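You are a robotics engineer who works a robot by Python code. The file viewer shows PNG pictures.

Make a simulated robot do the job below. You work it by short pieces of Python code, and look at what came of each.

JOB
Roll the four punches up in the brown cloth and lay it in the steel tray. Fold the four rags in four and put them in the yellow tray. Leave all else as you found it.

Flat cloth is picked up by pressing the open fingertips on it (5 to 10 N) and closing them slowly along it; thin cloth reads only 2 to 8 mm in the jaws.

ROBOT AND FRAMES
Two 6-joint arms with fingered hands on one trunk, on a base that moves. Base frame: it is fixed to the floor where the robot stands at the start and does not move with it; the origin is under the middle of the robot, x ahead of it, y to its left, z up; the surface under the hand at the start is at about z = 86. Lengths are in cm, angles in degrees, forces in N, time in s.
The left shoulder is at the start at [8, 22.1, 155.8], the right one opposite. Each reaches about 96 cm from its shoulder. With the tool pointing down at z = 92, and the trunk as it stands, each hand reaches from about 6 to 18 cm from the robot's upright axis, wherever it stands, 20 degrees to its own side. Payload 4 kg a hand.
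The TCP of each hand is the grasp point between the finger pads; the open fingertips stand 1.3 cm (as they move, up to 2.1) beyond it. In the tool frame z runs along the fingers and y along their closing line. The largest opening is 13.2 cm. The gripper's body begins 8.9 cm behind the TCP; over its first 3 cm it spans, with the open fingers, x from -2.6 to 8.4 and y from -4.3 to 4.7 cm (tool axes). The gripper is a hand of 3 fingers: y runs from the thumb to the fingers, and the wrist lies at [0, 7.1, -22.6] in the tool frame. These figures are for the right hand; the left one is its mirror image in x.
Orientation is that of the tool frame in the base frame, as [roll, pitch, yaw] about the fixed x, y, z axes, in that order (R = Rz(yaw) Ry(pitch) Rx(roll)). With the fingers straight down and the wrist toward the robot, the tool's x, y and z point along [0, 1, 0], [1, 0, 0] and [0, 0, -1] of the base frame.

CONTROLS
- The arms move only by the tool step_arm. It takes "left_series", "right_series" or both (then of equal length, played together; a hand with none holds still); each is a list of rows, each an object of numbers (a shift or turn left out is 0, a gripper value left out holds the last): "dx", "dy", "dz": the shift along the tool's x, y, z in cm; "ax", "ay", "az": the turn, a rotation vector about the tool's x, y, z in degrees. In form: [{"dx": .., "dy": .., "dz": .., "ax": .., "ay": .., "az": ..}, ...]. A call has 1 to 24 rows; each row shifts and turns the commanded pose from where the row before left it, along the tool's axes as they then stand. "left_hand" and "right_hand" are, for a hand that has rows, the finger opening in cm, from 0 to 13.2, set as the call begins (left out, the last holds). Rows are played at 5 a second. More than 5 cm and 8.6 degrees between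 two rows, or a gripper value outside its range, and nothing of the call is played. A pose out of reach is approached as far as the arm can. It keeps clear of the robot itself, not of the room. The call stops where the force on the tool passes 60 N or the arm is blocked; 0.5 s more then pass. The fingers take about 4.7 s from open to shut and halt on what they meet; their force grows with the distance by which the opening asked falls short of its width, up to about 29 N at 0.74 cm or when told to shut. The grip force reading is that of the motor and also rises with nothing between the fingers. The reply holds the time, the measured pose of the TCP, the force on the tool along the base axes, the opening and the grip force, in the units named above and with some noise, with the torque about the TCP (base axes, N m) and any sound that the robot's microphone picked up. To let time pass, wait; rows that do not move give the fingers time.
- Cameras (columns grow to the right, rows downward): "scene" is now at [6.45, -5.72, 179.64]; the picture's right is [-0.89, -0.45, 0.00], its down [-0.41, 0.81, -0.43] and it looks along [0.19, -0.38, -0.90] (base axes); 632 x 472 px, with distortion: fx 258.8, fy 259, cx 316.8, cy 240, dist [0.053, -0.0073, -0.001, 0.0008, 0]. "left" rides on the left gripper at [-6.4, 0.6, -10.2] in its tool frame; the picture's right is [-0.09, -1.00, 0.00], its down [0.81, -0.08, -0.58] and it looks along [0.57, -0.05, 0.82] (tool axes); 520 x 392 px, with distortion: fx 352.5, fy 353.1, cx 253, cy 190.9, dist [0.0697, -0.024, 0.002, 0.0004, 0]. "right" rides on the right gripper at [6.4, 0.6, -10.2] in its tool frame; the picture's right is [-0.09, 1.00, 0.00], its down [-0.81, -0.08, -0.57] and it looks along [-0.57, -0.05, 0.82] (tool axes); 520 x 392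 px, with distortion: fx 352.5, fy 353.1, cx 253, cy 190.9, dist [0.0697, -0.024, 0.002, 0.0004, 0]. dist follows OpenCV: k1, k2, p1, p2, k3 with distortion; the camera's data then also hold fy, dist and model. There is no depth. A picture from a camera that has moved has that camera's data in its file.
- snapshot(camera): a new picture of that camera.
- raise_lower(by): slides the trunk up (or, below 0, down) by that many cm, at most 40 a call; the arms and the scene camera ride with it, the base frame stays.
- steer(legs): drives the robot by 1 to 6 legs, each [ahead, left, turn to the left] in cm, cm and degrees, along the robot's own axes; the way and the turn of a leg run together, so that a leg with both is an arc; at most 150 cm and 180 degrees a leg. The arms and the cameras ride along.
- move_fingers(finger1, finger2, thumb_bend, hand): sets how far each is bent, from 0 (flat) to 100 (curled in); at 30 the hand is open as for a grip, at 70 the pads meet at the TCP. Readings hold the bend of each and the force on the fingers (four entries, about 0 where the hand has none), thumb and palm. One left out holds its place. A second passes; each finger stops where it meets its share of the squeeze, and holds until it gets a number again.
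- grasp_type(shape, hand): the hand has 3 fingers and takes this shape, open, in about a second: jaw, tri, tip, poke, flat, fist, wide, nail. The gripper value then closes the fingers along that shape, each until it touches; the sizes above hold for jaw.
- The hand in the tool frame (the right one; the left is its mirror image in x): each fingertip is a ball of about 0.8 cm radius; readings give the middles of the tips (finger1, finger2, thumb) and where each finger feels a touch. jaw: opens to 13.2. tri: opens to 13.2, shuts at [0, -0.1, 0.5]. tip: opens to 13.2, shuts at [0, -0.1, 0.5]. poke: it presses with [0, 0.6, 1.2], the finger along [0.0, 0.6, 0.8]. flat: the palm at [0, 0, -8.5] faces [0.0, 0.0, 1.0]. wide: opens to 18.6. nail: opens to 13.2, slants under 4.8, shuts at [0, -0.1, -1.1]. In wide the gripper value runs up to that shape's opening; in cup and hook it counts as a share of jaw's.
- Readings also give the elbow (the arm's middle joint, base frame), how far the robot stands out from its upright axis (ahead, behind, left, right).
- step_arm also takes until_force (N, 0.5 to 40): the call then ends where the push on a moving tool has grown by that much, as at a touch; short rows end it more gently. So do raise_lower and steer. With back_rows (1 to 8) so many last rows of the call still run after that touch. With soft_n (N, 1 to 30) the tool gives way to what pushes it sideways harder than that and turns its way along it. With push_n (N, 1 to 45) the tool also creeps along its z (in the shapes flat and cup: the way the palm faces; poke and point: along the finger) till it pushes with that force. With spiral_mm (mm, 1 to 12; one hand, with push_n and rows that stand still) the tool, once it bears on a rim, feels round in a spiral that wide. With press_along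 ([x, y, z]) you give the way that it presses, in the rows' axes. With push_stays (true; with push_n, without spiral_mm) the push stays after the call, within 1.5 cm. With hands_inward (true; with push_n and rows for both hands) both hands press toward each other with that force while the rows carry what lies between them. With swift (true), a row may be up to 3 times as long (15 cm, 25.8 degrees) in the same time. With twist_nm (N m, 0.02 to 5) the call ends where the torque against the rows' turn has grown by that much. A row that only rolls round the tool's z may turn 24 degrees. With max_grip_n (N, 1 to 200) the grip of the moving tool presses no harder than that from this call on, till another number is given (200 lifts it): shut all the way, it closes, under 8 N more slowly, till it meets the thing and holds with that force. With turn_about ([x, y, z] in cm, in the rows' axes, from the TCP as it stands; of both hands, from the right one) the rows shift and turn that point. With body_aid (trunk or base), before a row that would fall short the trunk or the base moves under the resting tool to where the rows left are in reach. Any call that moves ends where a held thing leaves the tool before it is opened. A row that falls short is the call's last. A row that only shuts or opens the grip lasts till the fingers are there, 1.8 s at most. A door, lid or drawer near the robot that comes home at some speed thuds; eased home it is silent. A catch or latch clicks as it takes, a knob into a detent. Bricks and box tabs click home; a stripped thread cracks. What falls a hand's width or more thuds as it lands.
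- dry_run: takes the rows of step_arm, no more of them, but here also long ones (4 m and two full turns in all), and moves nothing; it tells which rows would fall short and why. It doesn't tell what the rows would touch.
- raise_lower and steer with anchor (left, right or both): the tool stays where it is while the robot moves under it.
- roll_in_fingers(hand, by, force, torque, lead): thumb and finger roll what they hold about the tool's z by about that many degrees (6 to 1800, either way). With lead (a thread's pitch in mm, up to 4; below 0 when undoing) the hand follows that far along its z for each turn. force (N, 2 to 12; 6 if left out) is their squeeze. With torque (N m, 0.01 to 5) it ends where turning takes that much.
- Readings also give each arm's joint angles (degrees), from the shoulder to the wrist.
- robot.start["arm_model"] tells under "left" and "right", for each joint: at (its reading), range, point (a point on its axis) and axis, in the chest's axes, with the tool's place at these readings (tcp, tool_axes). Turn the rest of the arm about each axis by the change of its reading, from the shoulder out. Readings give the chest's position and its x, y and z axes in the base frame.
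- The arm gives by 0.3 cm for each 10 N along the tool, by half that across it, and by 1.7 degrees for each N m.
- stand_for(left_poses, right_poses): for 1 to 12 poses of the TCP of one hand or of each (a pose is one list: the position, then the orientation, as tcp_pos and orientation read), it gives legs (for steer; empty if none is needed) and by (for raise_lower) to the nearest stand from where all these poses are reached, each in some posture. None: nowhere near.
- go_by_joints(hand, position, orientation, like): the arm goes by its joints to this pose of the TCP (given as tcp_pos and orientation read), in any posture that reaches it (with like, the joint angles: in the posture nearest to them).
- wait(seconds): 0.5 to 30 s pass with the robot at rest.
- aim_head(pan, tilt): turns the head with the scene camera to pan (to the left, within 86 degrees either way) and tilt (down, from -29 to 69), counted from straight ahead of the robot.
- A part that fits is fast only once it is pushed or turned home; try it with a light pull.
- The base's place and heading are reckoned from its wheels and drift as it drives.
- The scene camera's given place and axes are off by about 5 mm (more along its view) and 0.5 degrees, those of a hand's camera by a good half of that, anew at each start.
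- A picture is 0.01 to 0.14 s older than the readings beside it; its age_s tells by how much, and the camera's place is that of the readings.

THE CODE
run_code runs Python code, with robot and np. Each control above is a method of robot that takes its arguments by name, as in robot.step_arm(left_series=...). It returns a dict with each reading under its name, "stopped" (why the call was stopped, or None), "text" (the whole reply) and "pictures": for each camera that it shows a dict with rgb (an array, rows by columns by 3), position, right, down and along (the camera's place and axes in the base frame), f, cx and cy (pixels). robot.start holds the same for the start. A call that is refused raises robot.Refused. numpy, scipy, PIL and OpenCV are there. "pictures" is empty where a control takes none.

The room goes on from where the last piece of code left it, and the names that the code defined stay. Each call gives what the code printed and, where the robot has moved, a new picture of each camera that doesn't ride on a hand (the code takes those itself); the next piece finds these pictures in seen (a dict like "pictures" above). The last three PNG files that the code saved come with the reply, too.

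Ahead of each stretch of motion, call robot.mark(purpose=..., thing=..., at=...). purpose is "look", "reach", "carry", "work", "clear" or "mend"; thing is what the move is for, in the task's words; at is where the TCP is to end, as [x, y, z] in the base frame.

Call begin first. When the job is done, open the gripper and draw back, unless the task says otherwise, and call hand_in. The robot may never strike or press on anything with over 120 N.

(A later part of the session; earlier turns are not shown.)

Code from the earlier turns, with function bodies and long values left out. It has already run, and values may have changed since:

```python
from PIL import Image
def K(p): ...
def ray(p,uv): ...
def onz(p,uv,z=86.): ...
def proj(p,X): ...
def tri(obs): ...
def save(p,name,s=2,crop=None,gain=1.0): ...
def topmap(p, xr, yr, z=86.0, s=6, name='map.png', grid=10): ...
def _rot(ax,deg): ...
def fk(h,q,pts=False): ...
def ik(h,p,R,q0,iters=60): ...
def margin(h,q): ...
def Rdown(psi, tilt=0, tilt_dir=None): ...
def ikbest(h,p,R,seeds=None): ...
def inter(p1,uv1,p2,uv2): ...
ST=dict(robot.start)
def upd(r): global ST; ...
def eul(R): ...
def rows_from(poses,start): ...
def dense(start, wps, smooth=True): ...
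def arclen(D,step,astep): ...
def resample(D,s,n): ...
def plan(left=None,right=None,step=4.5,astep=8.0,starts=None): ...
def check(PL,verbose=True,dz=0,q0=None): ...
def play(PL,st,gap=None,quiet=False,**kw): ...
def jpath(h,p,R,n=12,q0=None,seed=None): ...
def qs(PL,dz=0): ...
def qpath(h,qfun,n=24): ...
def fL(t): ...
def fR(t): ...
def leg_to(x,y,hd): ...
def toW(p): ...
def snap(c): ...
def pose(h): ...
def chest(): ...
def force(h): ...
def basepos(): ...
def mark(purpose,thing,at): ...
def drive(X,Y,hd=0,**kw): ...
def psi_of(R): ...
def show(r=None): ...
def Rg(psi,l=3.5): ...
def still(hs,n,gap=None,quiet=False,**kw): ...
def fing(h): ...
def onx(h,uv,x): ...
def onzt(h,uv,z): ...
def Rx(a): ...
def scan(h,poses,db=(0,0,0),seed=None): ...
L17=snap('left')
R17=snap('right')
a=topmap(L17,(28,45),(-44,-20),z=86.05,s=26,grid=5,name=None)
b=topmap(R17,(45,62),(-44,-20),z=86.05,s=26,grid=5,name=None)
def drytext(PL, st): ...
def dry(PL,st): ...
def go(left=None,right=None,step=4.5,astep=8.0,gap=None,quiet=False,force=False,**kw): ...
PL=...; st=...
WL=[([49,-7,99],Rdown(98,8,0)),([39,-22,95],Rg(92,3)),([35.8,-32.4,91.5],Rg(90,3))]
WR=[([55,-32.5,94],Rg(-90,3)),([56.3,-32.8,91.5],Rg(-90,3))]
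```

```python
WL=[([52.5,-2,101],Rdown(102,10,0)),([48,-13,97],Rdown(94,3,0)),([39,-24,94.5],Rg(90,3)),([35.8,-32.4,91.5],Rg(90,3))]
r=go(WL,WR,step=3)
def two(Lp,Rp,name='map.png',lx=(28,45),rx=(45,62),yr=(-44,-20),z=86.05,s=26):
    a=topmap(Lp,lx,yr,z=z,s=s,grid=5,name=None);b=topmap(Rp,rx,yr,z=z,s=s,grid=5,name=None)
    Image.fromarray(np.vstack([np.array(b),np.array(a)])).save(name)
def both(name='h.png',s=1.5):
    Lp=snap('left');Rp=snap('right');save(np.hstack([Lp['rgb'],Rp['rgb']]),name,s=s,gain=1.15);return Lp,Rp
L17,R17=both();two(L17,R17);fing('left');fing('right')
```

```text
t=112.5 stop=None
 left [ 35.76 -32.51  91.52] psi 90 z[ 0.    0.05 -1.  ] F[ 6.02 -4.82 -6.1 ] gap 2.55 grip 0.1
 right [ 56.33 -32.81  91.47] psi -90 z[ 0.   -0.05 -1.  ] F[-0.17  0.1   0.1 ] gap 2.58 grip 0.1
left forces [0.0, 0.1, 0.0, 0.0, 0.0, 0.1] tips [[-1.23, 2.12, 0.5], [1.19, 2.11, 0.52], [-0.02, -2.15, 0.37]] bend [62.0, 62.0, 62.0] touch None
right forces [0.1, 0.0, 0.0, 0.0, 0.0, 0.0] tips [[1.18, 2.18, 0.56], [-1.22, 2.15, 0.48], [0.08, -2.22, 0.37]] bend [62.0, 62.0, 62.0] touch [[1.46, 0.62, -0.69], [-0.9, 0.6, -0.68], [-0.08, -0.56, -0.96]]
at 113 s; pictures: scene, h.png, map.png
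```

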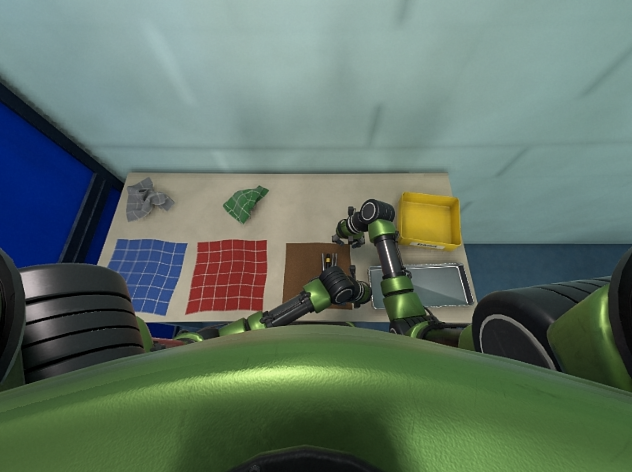

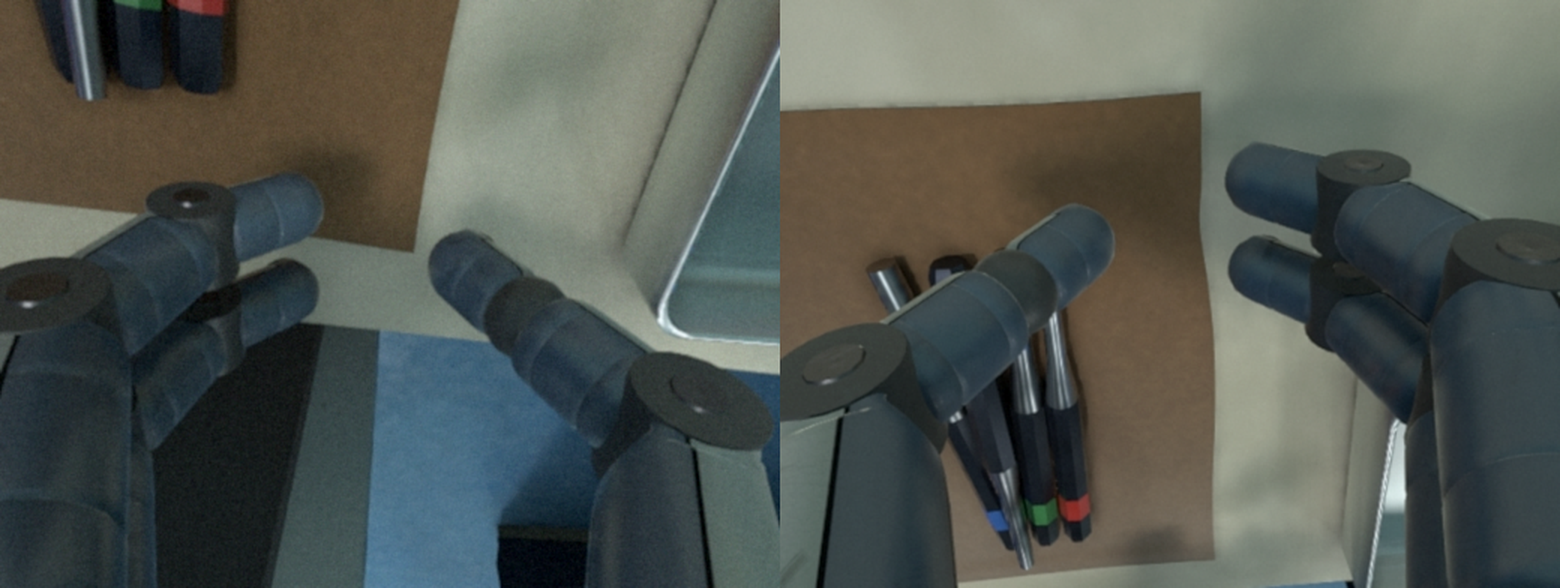

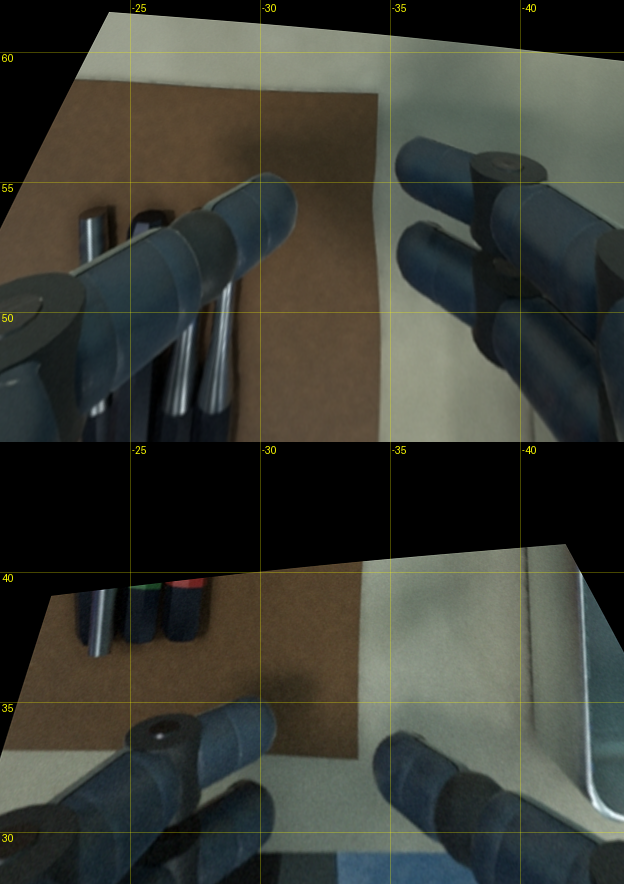

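```python
r=go([([35.3,-32.0,88.3],None)],[([56.3,-32.6,88.3],None)],step=1.2,quiet=True)
r=go([([35.3,-32.0,87.2],None)],[([56.3,-32.6,87.2],None)],step=0.2,until_force=3);fing('left');fing('right')
```

```text
t=115.7 stop=stopped in row 6 (right hand): the force on the tool changed by as much as was asked; the commanded pose now lies on the row's line, as far along as the tool got
 left [ 35.33 -31.94  87.57] psi 90 z[ 0.    0.05 -1.  ] F[-0.39  0.33  1.6 ] gap 2.52 grip 0.1
 right [ 56.37 -32.59  87.62] psi -90 z[ 0.   -0.05 -1.  ] F[-0.15 -0.26  1.9 ] gap 2.55 grip 0.2
left forces [0.1, 0.0, 0.1, 0.1, 1.4, 0.1] tips [[-1.23, 2.12, 0.5], [1.19, 2.11, 0.52], [-0.02, -2.15, 0.37]] bend [62.0, 62.0, 62.0] touch [None, None, [0.12, -2.39, 1.57]]
right forces [0.1, 0.1, 0.0, 0.0, 0.0, 0.0] tips [[1.18, 2.18, 0.56], [-1.22, 2.15, 0.48], [0.08, -2.22, 0.37]] bend [62.0, 62.0, 62.0] touch [[1.46, 0.62, -0.69], [-0.9, 0.6, -0.68], [-0.08, -0.56, -0.96]]
at 116 s; pictures: scene
```

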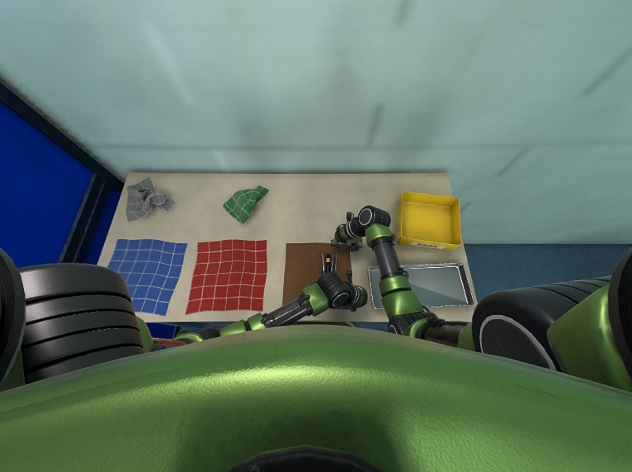

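```python
mark("work","brown cloth: pinch its right edge",[56.3,-32.6,87.4])
pl,_=pose('left');pr,_=pose('right')
r=go([(pl,Rdown(90))],[(pr,Rdown(-90))],step=0.2,astep=0.6,push_n=7);fing('left');fing('right')
r=still(['left','right'],8,gap={'left':0,'right':0},max_grip_n=7,push_n=7);fing('left');fing('right')
L18,R18=both()
```

```text
t=117.4 stop=None
 left [ 35.31 -31.98  87.46] psi 90 z[ 0.    0.01 -1.  ] F[0.14 1.29 5.5 ] gap 2.64 grip 0.0
 right [ 56.33 -32.61  87.47] psi -90 z[ 0. -0. -1.] F[ 0.19 -0.68  4.7 ] gap 2.67 grip 0.1
left forces [0.1, 0.0, 0.0, 0.0, 3.8, 0.1] tips [[-1.23, 2.12, 0.5], [1.19, 2.11, 0.52], [-0.02, -2.15, 0.37]] bend [62.0, 62.0, 62.0] touch [None, None, [-0.03, -2.37, 1.54]]
right forces [0.1, 0.1, 0.1, 0.0, 0.1, 0.0] tips [[1.18, 2.18, 0.56], [-1.22, 2.15, 0.48], [0.08, -2.22, 0.37]] bend [62.0, 62.0, 62.0] touch [[1.46, 0.62, -0.69], [-0.9, 0.6, -0.68], [-0.08, -0.56, -0.96]]
t=120.9 stop=None
 left [ 35.38 -31.97  87.54] psi 90 z[ 0.    0.01 -1.  ] F[0.86 1.35 5.7 ] gap 0.00 grip 7.1
 right [ 56.3  -32.53  87.55] psi -90 z[ 0.   -0.01 -1.  ] F[-0.3   1.31  6.7 ] gap 0.00 grip 6.8
left forces [0.1, 0.0, 0.0, 0.0, 0.9, 0.0] tips [[-1.26, 0.65, 0.59], [1.14, 0.66, 0.55], [0.03, -0.54, 0.54]] bend [70.0, 70.0, 70.0] touch [None, None, [0.07, -0.5, 1.4]]
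right forces [1.1, 0.0, 0.0, 0.0, 0.1, 0.0] tips [[1.15, 0.48, 0.67], [-1.15, 0.39, 0.61], [-0.07, -0.83, 0.51]] bend [71.0, 71.0, 70.0] touch [[0.91, 0.19, 1.49], None, None]
at 121 s; pictures: scene, h.png
```

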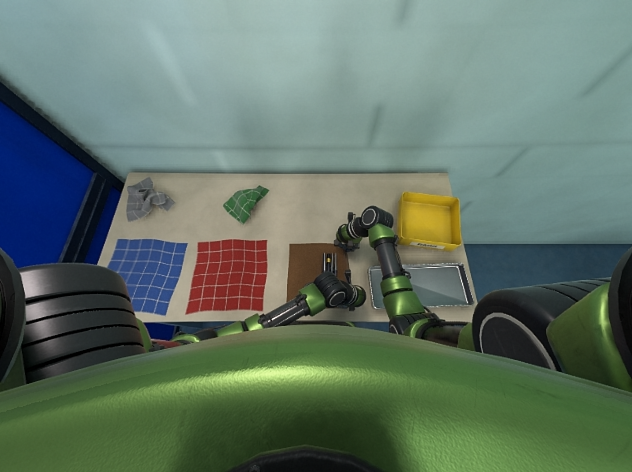

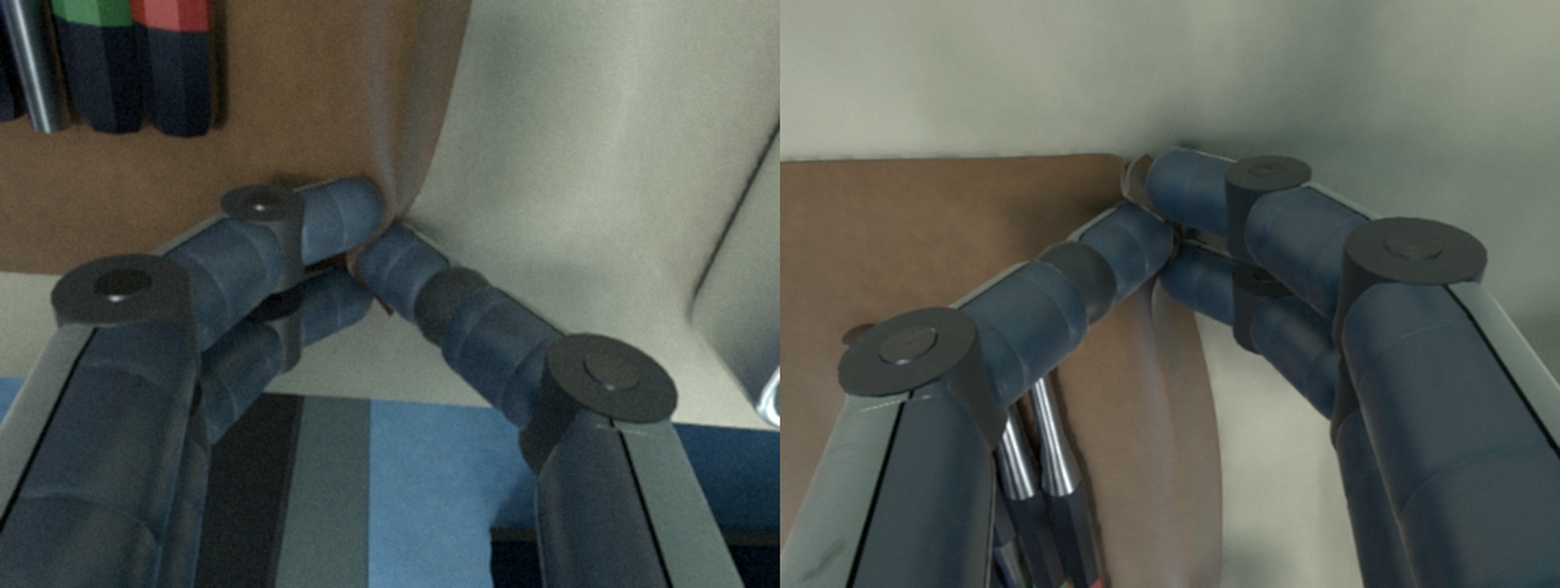

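```python
mark("work","brown cloth: lift its edge over the punches",[56.3,-24,90])
r=still(['left','right'],2,gap={'left':0,'right':0},max_grip_n=20,quiet=True)
pl,_=pose('left');pr,_=pose('right')
r=go([(pl+[0,0,1],None),(pl+[0,0.8,3.0],Rx(-8)@Rdown(90))],[(pr+[0,0,1],None),(pr+[0,0.8,3.0],Rx(-8)@Rdown(-90))],step=0.6,astep=3);fing('left');fing('right')
L19,R19=both()
def scn(crop=(250,200,420,330),s=7,name='s.png'):
    S=snap('scene');save(S,name,s=s,crop=crop,gain=1.15);return S
S=scn()
```

```text
t=123.4 stop=None
 left [ 35.45 -31.12  90.3 ] psi 90 z[-0.   -0.14 -0.99] F[ 0.69  0.42 -0.2 ] gap 0.00 grip 20.1
 right [ 56.33 -31.74  90.22] psi -90 z[-0.   -0.13 -0.99] F[-1.51  0.38 -0.8 ] gap 0.00 grip 19.5
left forces [0.0, 0.1, 0.0, 0.1, 0.0, 0.0] tips [[-1.21, 0.59, 0.57], [1.18, 0.61, 0.49], [-0.01, -0.36, 0.4]] bend [70.0, 71.0, 70.0] touch [None, None, [0.07, -0.5, 1.4]]
right forces [0.0, 0.1, 0.1, 0.1, 0.1, 0.0] tips [[1.24, 0.29, 0.63], [-1.16, 0.3, 0.52], [0.01, -0.71, 0.41]] bend [71.0, 72.0, 70.0] touch [[0.91, 0.19, 1.49], None, None]
at 124 s; pictures: scene, h.png, s.png
```

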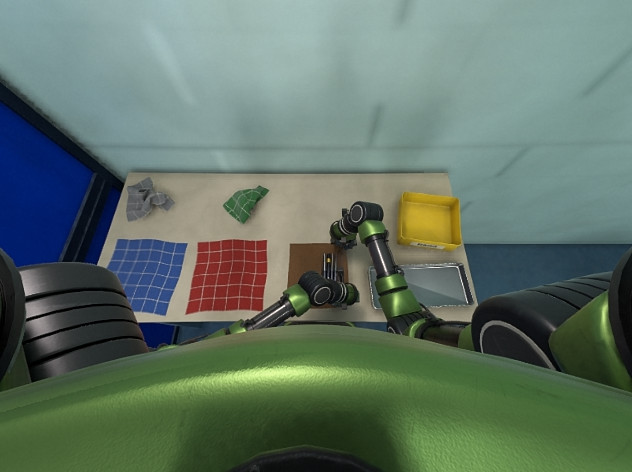

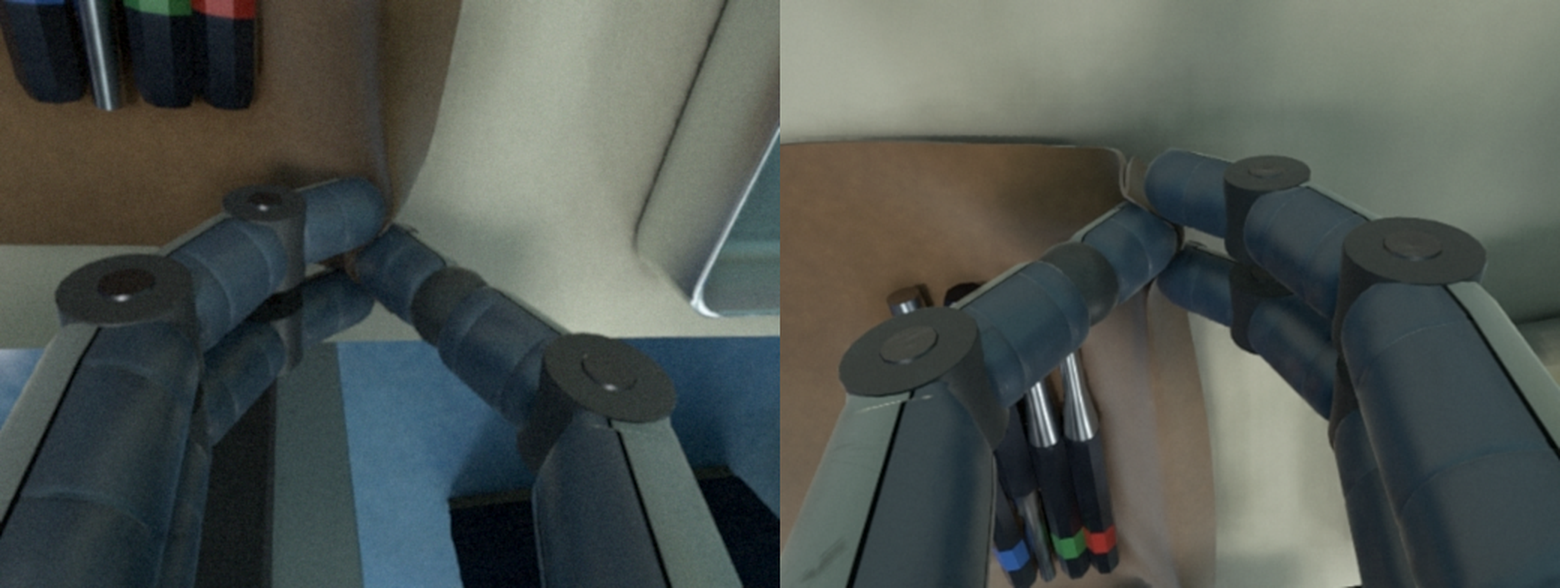

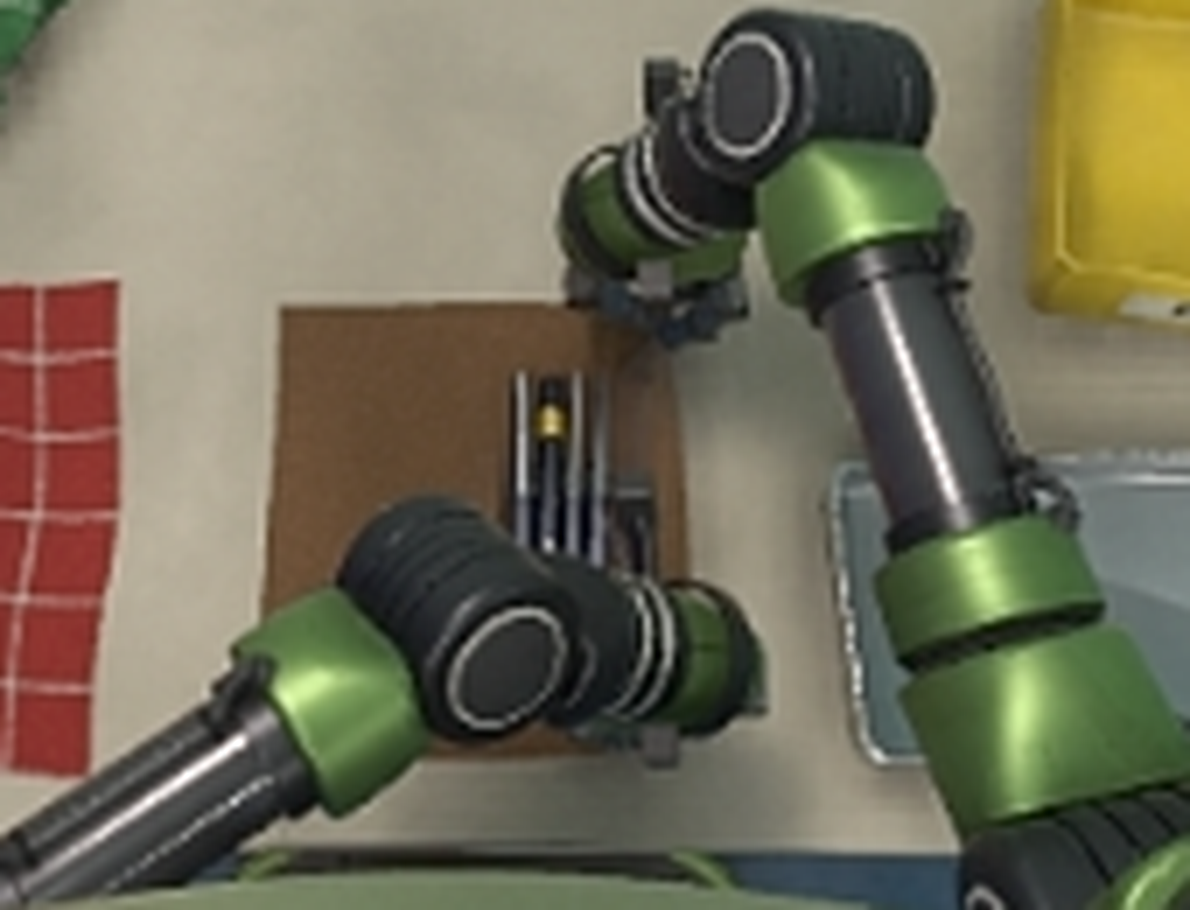

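```python
pl,_=pose('left');pr,_=pose('right')
def arcw(X,s,pts): return [([X,y,z],Rx(t)@Rdown(90*s)) for y,z,t in pts]
r=go(arcw(35.3,1,[(-29.3,91.1,-18),(-26.5,91.0,-32),(-23.8,89.9,-45)]),arcw(56.45,-1,[(-29.8,91.1,-18),(-26.9,91.0,-32),(-24.0,89.9,-45)]),step=0.6,astep=3)
L20,R20=both();S=scn()
```

```text
t=127.0 stop=None
 left [ 35.26 -23.75  89.9 ] psi 90 z[-0.   -0.71 -0.7 ] F[-0.29  0.5   2.6 ] gap 0.00 grip 19.9
 right [ 56.4  -23.98  89.89] psi -90 z[-0.01 -0.71 -0.7 ] F[-2.8  -1.54  0.4 ] gap 0.00 grip 20.4
at 127 s; pictures: scene, h.png, s.png
```

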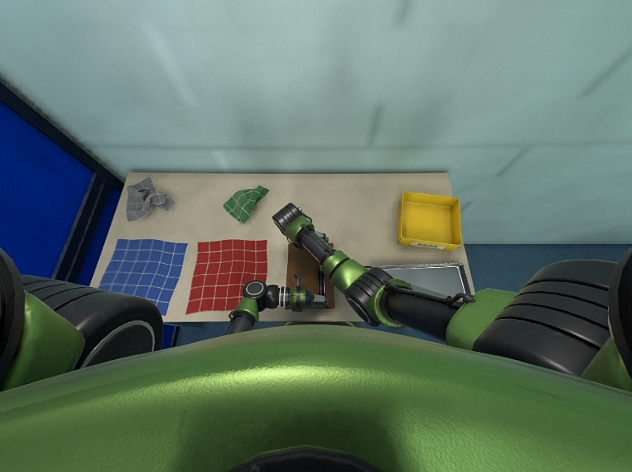

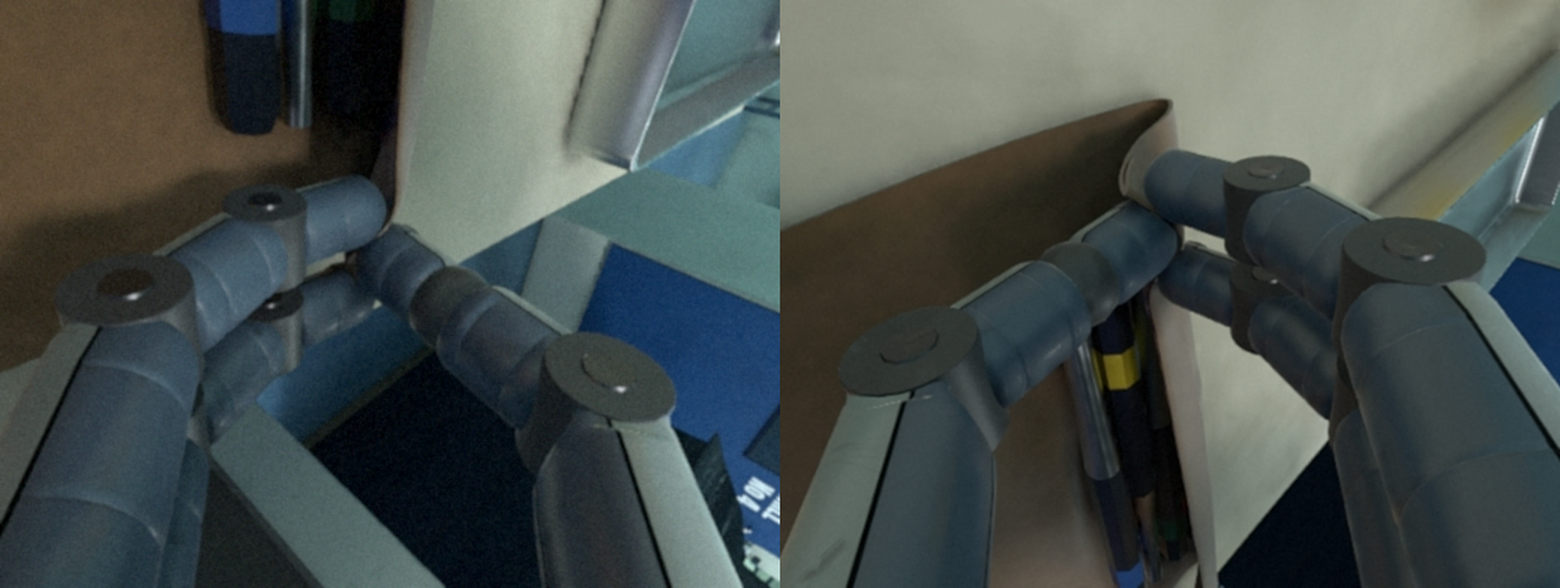

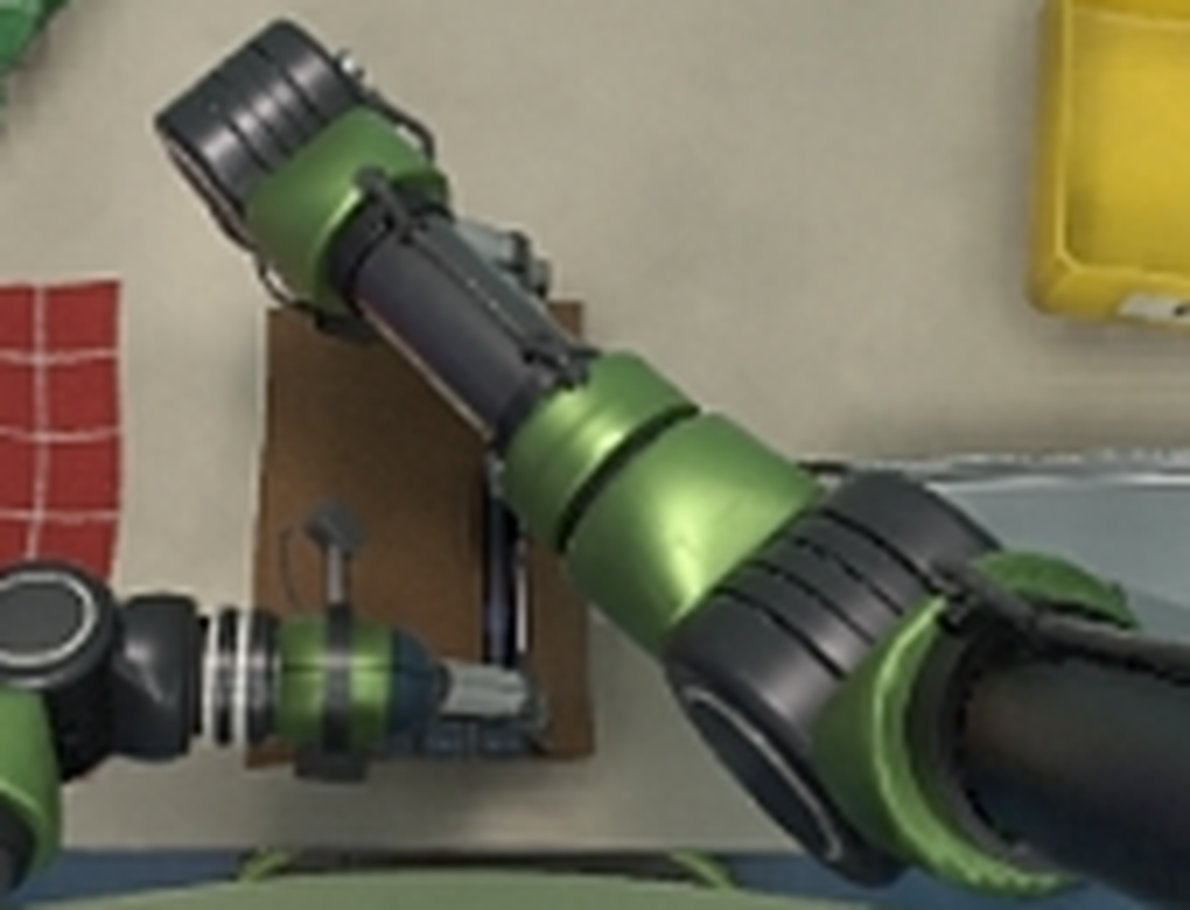

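```python
r=go(arcw(35.3,1,[(-22.2,88.9,-45)]),arcw(56.45,-1,[(-22.4,88.9,-45)]),step=0.5,astep=3)
mark("clear","brown cloth: first flap",[56.4,-19,93])
r=go(arcw(35.3,1,[(-22.0,89.3,-45),(-21.2,90.0,-45),(-19.0,92.5,-30)]),arcw(56.45,-1,[(-22.2,89.3,-45),(-21.4,90.0,-45),(-19.2,92.5,-30)]),step=0.45,astep=3,gap={'left':2.6,'right':2.6})
L21,R21=both();S=scn()
```

```text
t=128.3 stop=None
 left [ 35.32 -22.23  88.9 ] psi 90 z[-0.   -0.71 -0.7 ] F[-0.38  0.55  2.6 ] gap 0.00 grip 20.2
 right [ 56.42 -22.46  88.92] psi -90 z[ 0.   -0.71 -0.71] F[-2.83 -1.18  0.8 ] gap 0.00 grip 20.1
t=131.2 stop=None
 left [ 35.22 -18.94  92.54] psi 90 z[ 0.   -0.5  -0.87] F[-1.91  0.26  1.5 ] gap 2.70 grip 0.0
 right [ 56.54 -19.16  92.5 ] psi -90 z[-0.   -0.5  -0.86] F[-0.08 -0.76 -0.2 ] gap 2.84 grip 0.0
at 131 s; pictures: scene, h.png, s.png
```

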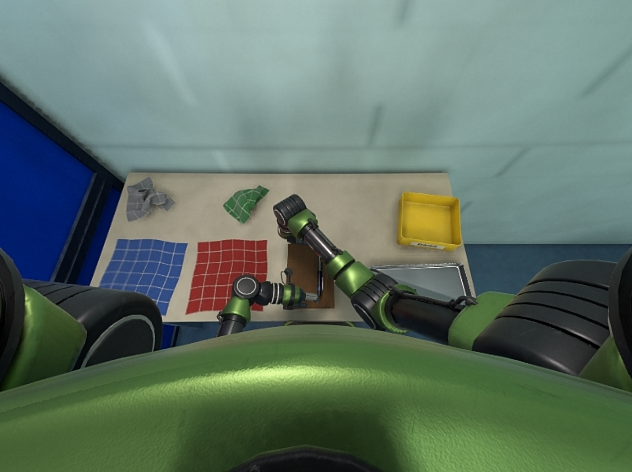

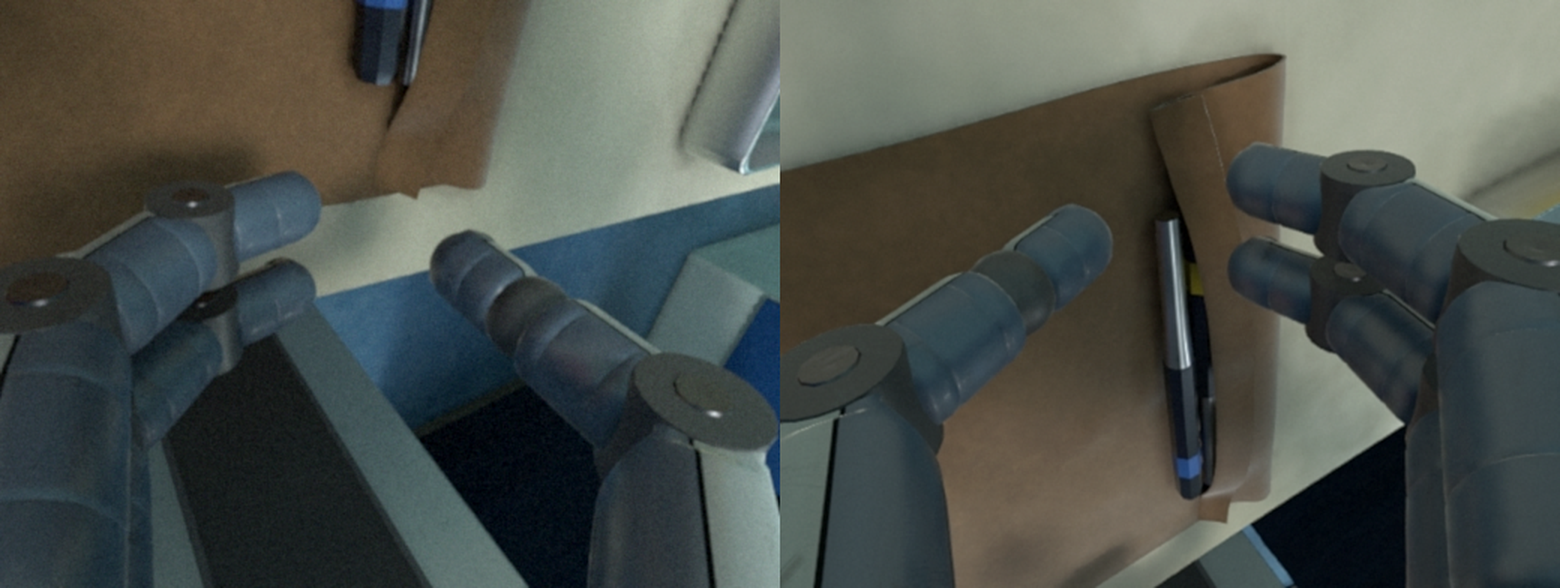

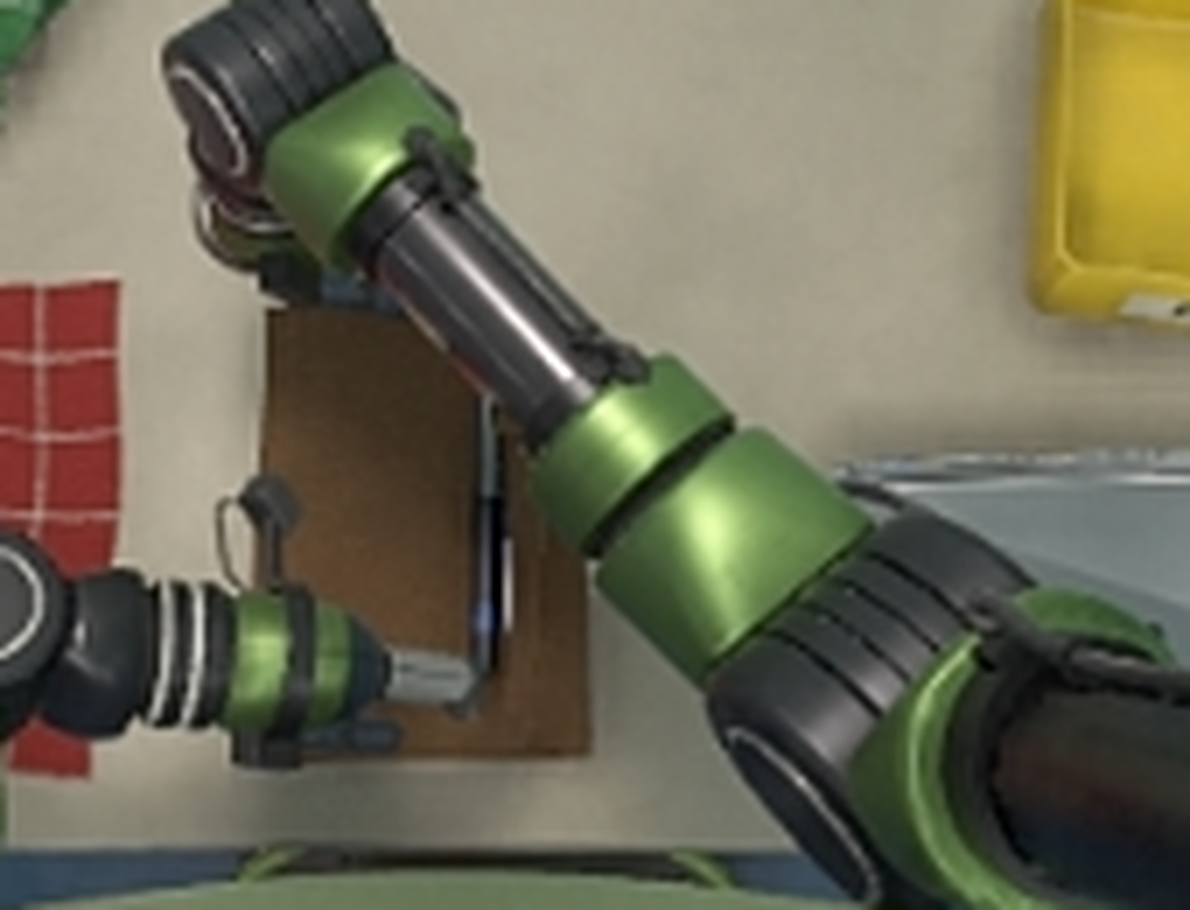

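```python
save(R21,'r.png',s=4,crop=(200,10,380,370),gain=1.3);save(L21,'l.png',s=5,crop=(180,0,400,160),gain=1.3)
two(L21,R21,lx=(28,45),rx=(32,62),yr=(-34,-8),z=86.8)
```

```text
at 131 s; pictures: r.png, l.png, map.png
```

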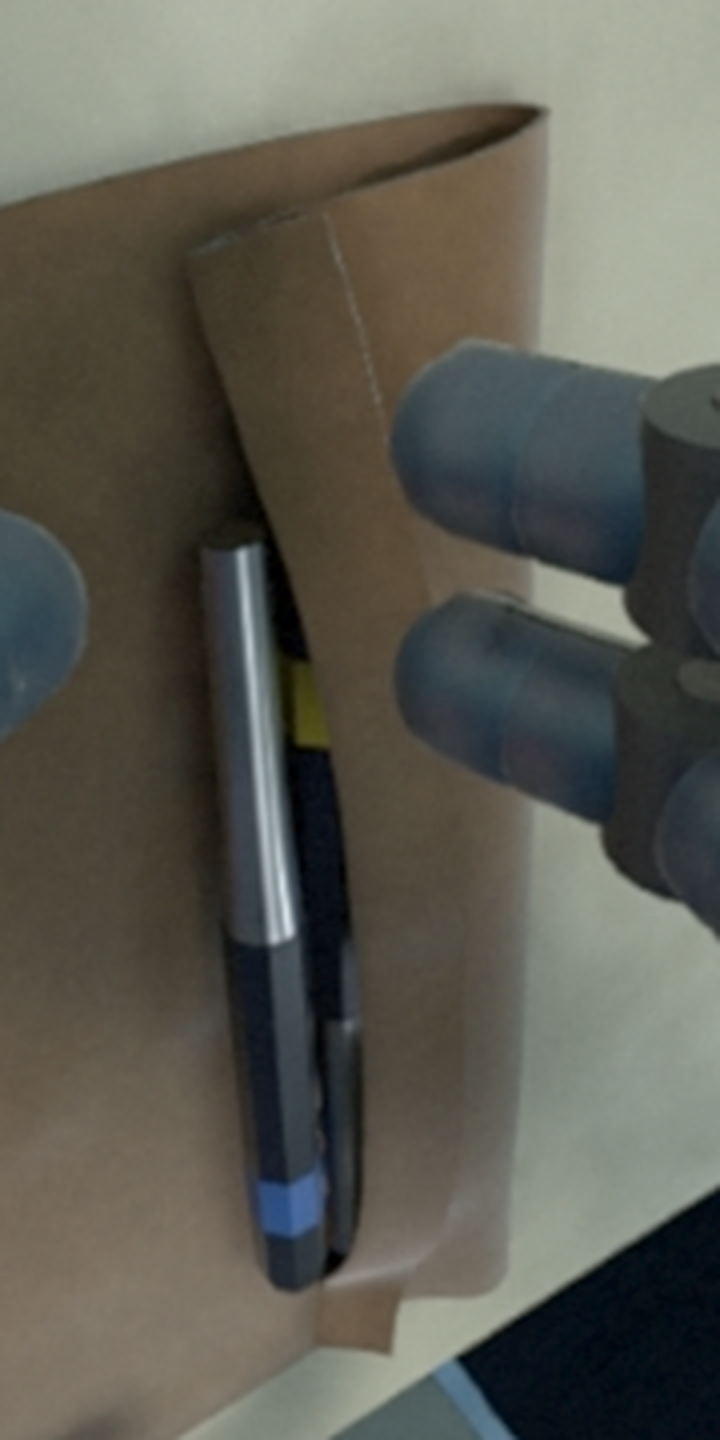

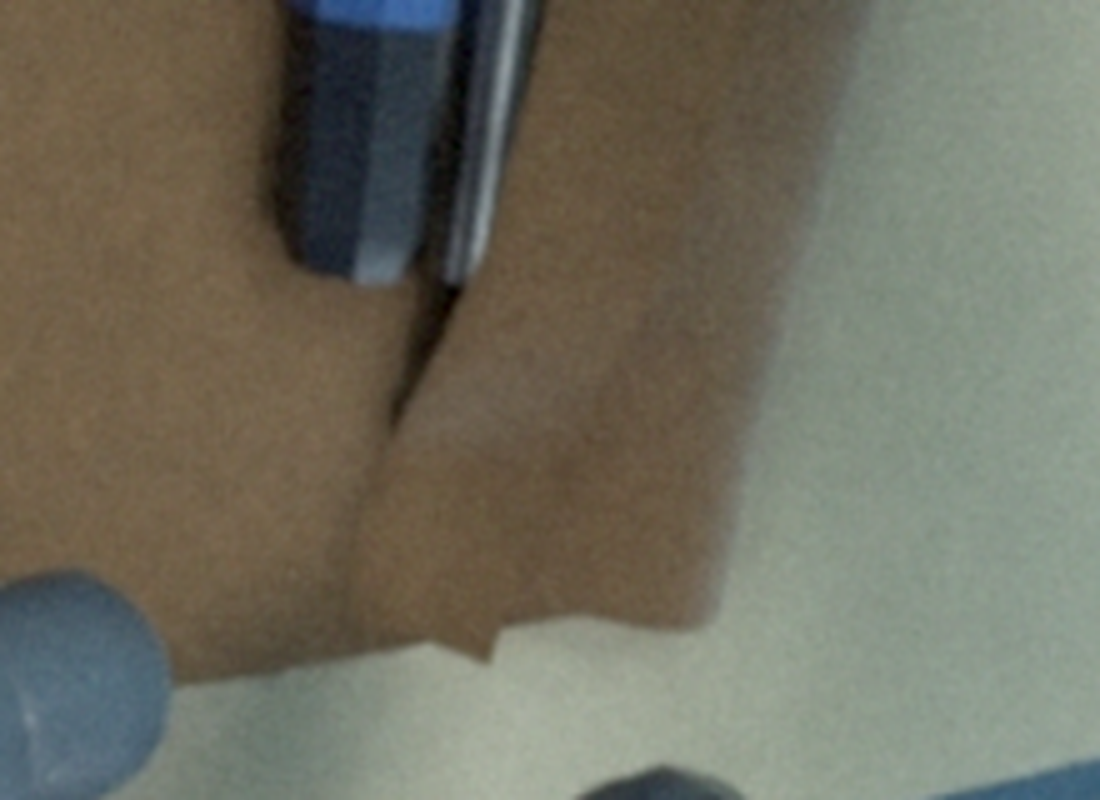

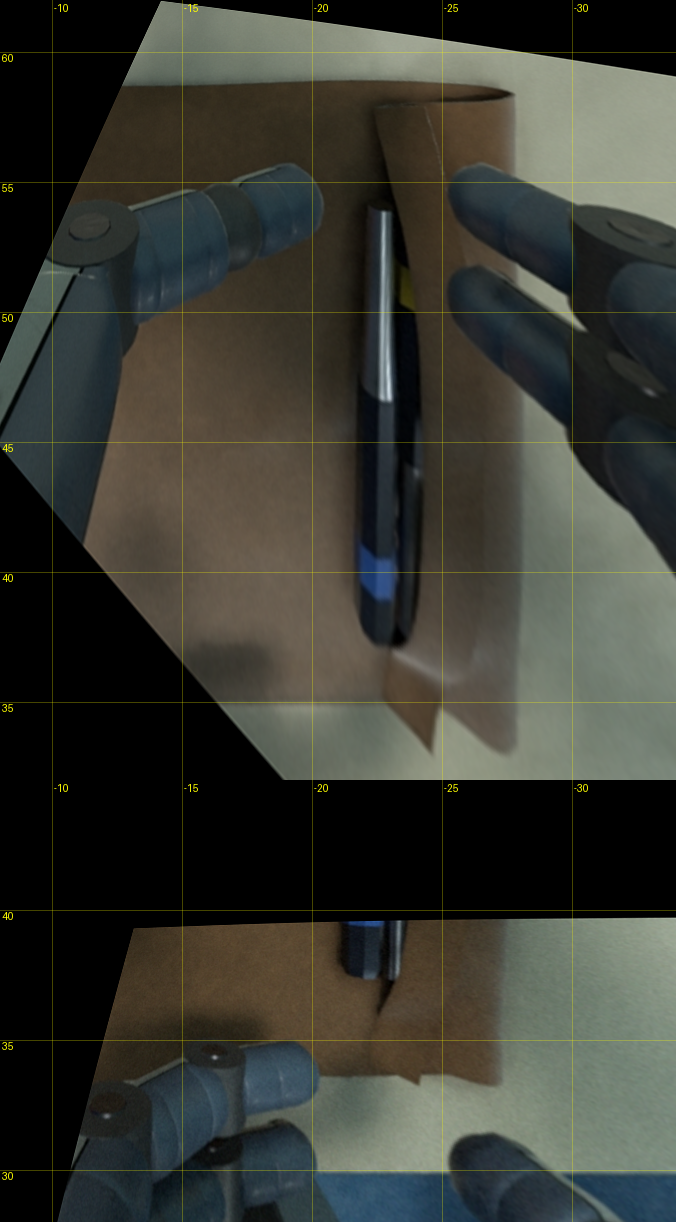

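```python
print('far corner',onz(R21,[[281.5,63]],86.25),'far crest',onz(R21,[[246.5,73]],86.25),'edge',onz(R21,[[293,108]],86.5))
print('near corner',onz(L21,[[278,132]],86.15),onz(L21,[[251,115]],86.15),onz(L21,[[288,108]],86.3))
Rl=Rx(-22)@Rdown(90);Rr=Rx(-22)@Rdown(-90)
def tcp_for(h,R,idx,target):
    T=np.array(ST[h+'_fingertips']);t=T[idx] if np.ndim(idx)==0 else T[list(idx)].mean(0)
    return np.array(target,float)-R@t
fing('left');fing('right')
pl=tcp_for('left',Rl,0,[34.4,-23.9,87.1]);pr=tcp_for('right',Rr,2,[57.1,-24.3,87.1]);print(pl,pr,Rl@np.array(ST['left_fingertips']).T)
mark("work","brown cloth: brush the flap's edge forward",pr+[0,4,0])
r=go([(pl+[0,0.5,2.2],Rl),(pl+[0,0,0.9],Rl)],[(pr+[0,0.5,2.2],Rr),(pr+[0,0,0.9],Rr)],step=1.2,astep=3,quiet=True)
r=go([(pl+[0,0,-0.5],Rl)],[(pr+[0,0,-0.5],Rr)],step=0.2,until_force=3);fing('left');fing('right')
L22,R22=both()
```

```text
far corner [[ 57.71 -24.72  86.25]] far crest [[ 57.7  -22.69  86.25]] edge [[ 55.28 -25.18  86.5 ]]
near corner [[ 32.91 -24.63  86.15]] [[ 34.2  -22.7   86.15]] [[ 34.37 -24.95  86.3 ]]
left forces [0.0, 0.1, 0.1, 0.1, 0.0, 0.0] tips [[-1.15, 2.04, 0.5], [1.25, 2.11, 0.46], [0.0, -2.17, 0.38]] bend [62.0, 62.0, 62.0] touch [None, None, [0.07, -0.5, 1.4]]
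right forces [0.1, 0.0, 0.0, 0.1, 0.0, 0.1] tips [[1.19, 2.04, 0.5], [-1.15, 2.08, 0.51], [0.0, -2.17, 0.46]] bend [62.0, 62.0, 61.0] touch [[0.91, 0.19, 1.49], None, None]
[ 33.25 -25.6   88.33] [ 57.1  -26.14  88.34] [[ 1.15 -1.25 -0.  ]
 [ 1.7   1.78 -2.15]
 [-1.23 -1.22  0.46]]
t=135.2 stop=stopped in row 7 (right hand): the force on the tool changed by as much as was asked; the commanded pose now lies on the row's line, as far along as the tool got
 left [ 33.27 -25.6   88.3 ] psi 90 z[-0.   -0.37 -0.93] F[-0.19 -1.38  1.2 ] gap 2.73 grip 0.1
 right [ 57.13 -26.11  88.36] psi -90 z[ 0.   -0.37 -0.93] F[0.06 0.31 2.2 ] gap 2.73 grip 0.1
left forces [0.0, 0.1, 0.1, 0.0, 0.0, 0.0] tips [[-1.15, 2.04, 0.5], [1.25, 2.11, 0.46], [0.0, -2.17, 0.38]] bend [63.0, 62.0, 62.0] touch [None, None, [0.07, -0.5, 1.4]]
right forces [0.0, 0.1, 0.1, 0.1, 0.0, 0.0] tips [[1.19, 2.04, 0.5], [-1.15, 2.08, 0.51], [0.0, -2.17, 0.46]] bend [62.0, 62.0, 62.0] touch [[0.91, 0.19, 1.49], None, None]
at 135 s; pictures: scene, h.png
```

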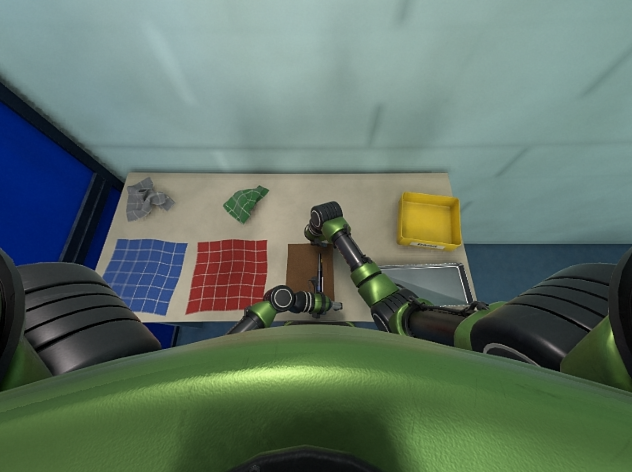

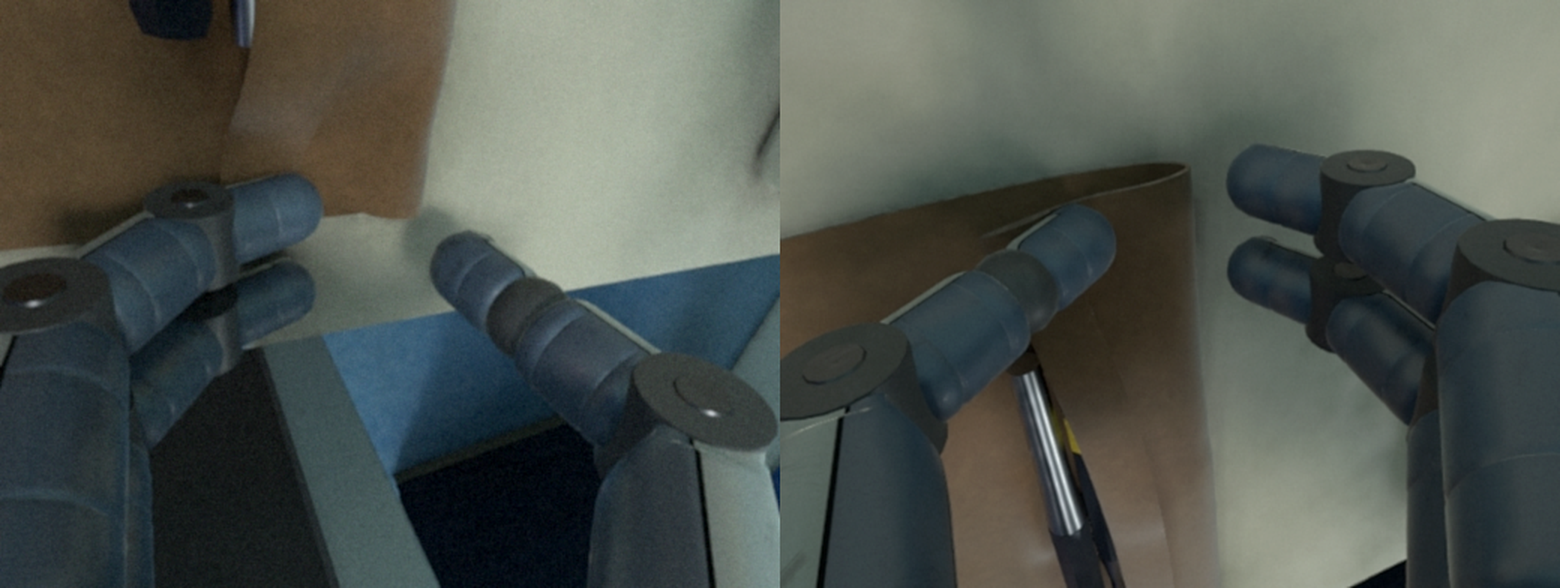

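```python
pl,_=pose('left');pr,_=pose('right')
r=go([(pl+[-0.15,4.3,0],Rl)],[(pr+[0.15,4.3,0],Rr)],step=0.35,push_n=2)
pl,_=pose('left');pr,_=pose('right')
r=go([(pl+[0,0.5,1.5],Rl),([35,-17,93.5],Rx(-10)@Rdown(90))],[(pr+[0,0.5,1.5],Rr),([57,-17,93.5],Rx(-10)@Rdown(-90))],step=1.5,astep=4)
L23,R23=both();two(L23,R23,lx=(28,45),rx=(32,62),yr=(-34,-5),z=86.5)
```

```text
t=138.5 stop=None
 left [ 33.16 -21.68  88.06] psi 90 z[ 0.01 -0.37 -0.93] F[ 1.72 -3.7  10.5 ] gap 2.67 grip 0.1
 right [ 57.22 -21.98  88.33] psi -90 z[ 0.   -0.37 -0.93] F[-1.35 -3.26  9.6 ] gap 2.67 grip 0.0
t=141.1 stop=None
 left [ 35.05 -16.91  93.07] psi 90 z[-0.01 -0.17 -0.99] F[ 0.54 -0.87 -0.6 ] gap 2.61 grip 0.1
 right [ 57.09 -16.93  93.21] psi -90 z[-0.01 -0.18 -0.98] F[ 0.3  -0.28 -0.4 ] gap 2.67 grip 0.0
at 141 s; pictures: scene, h.png, map.png
```

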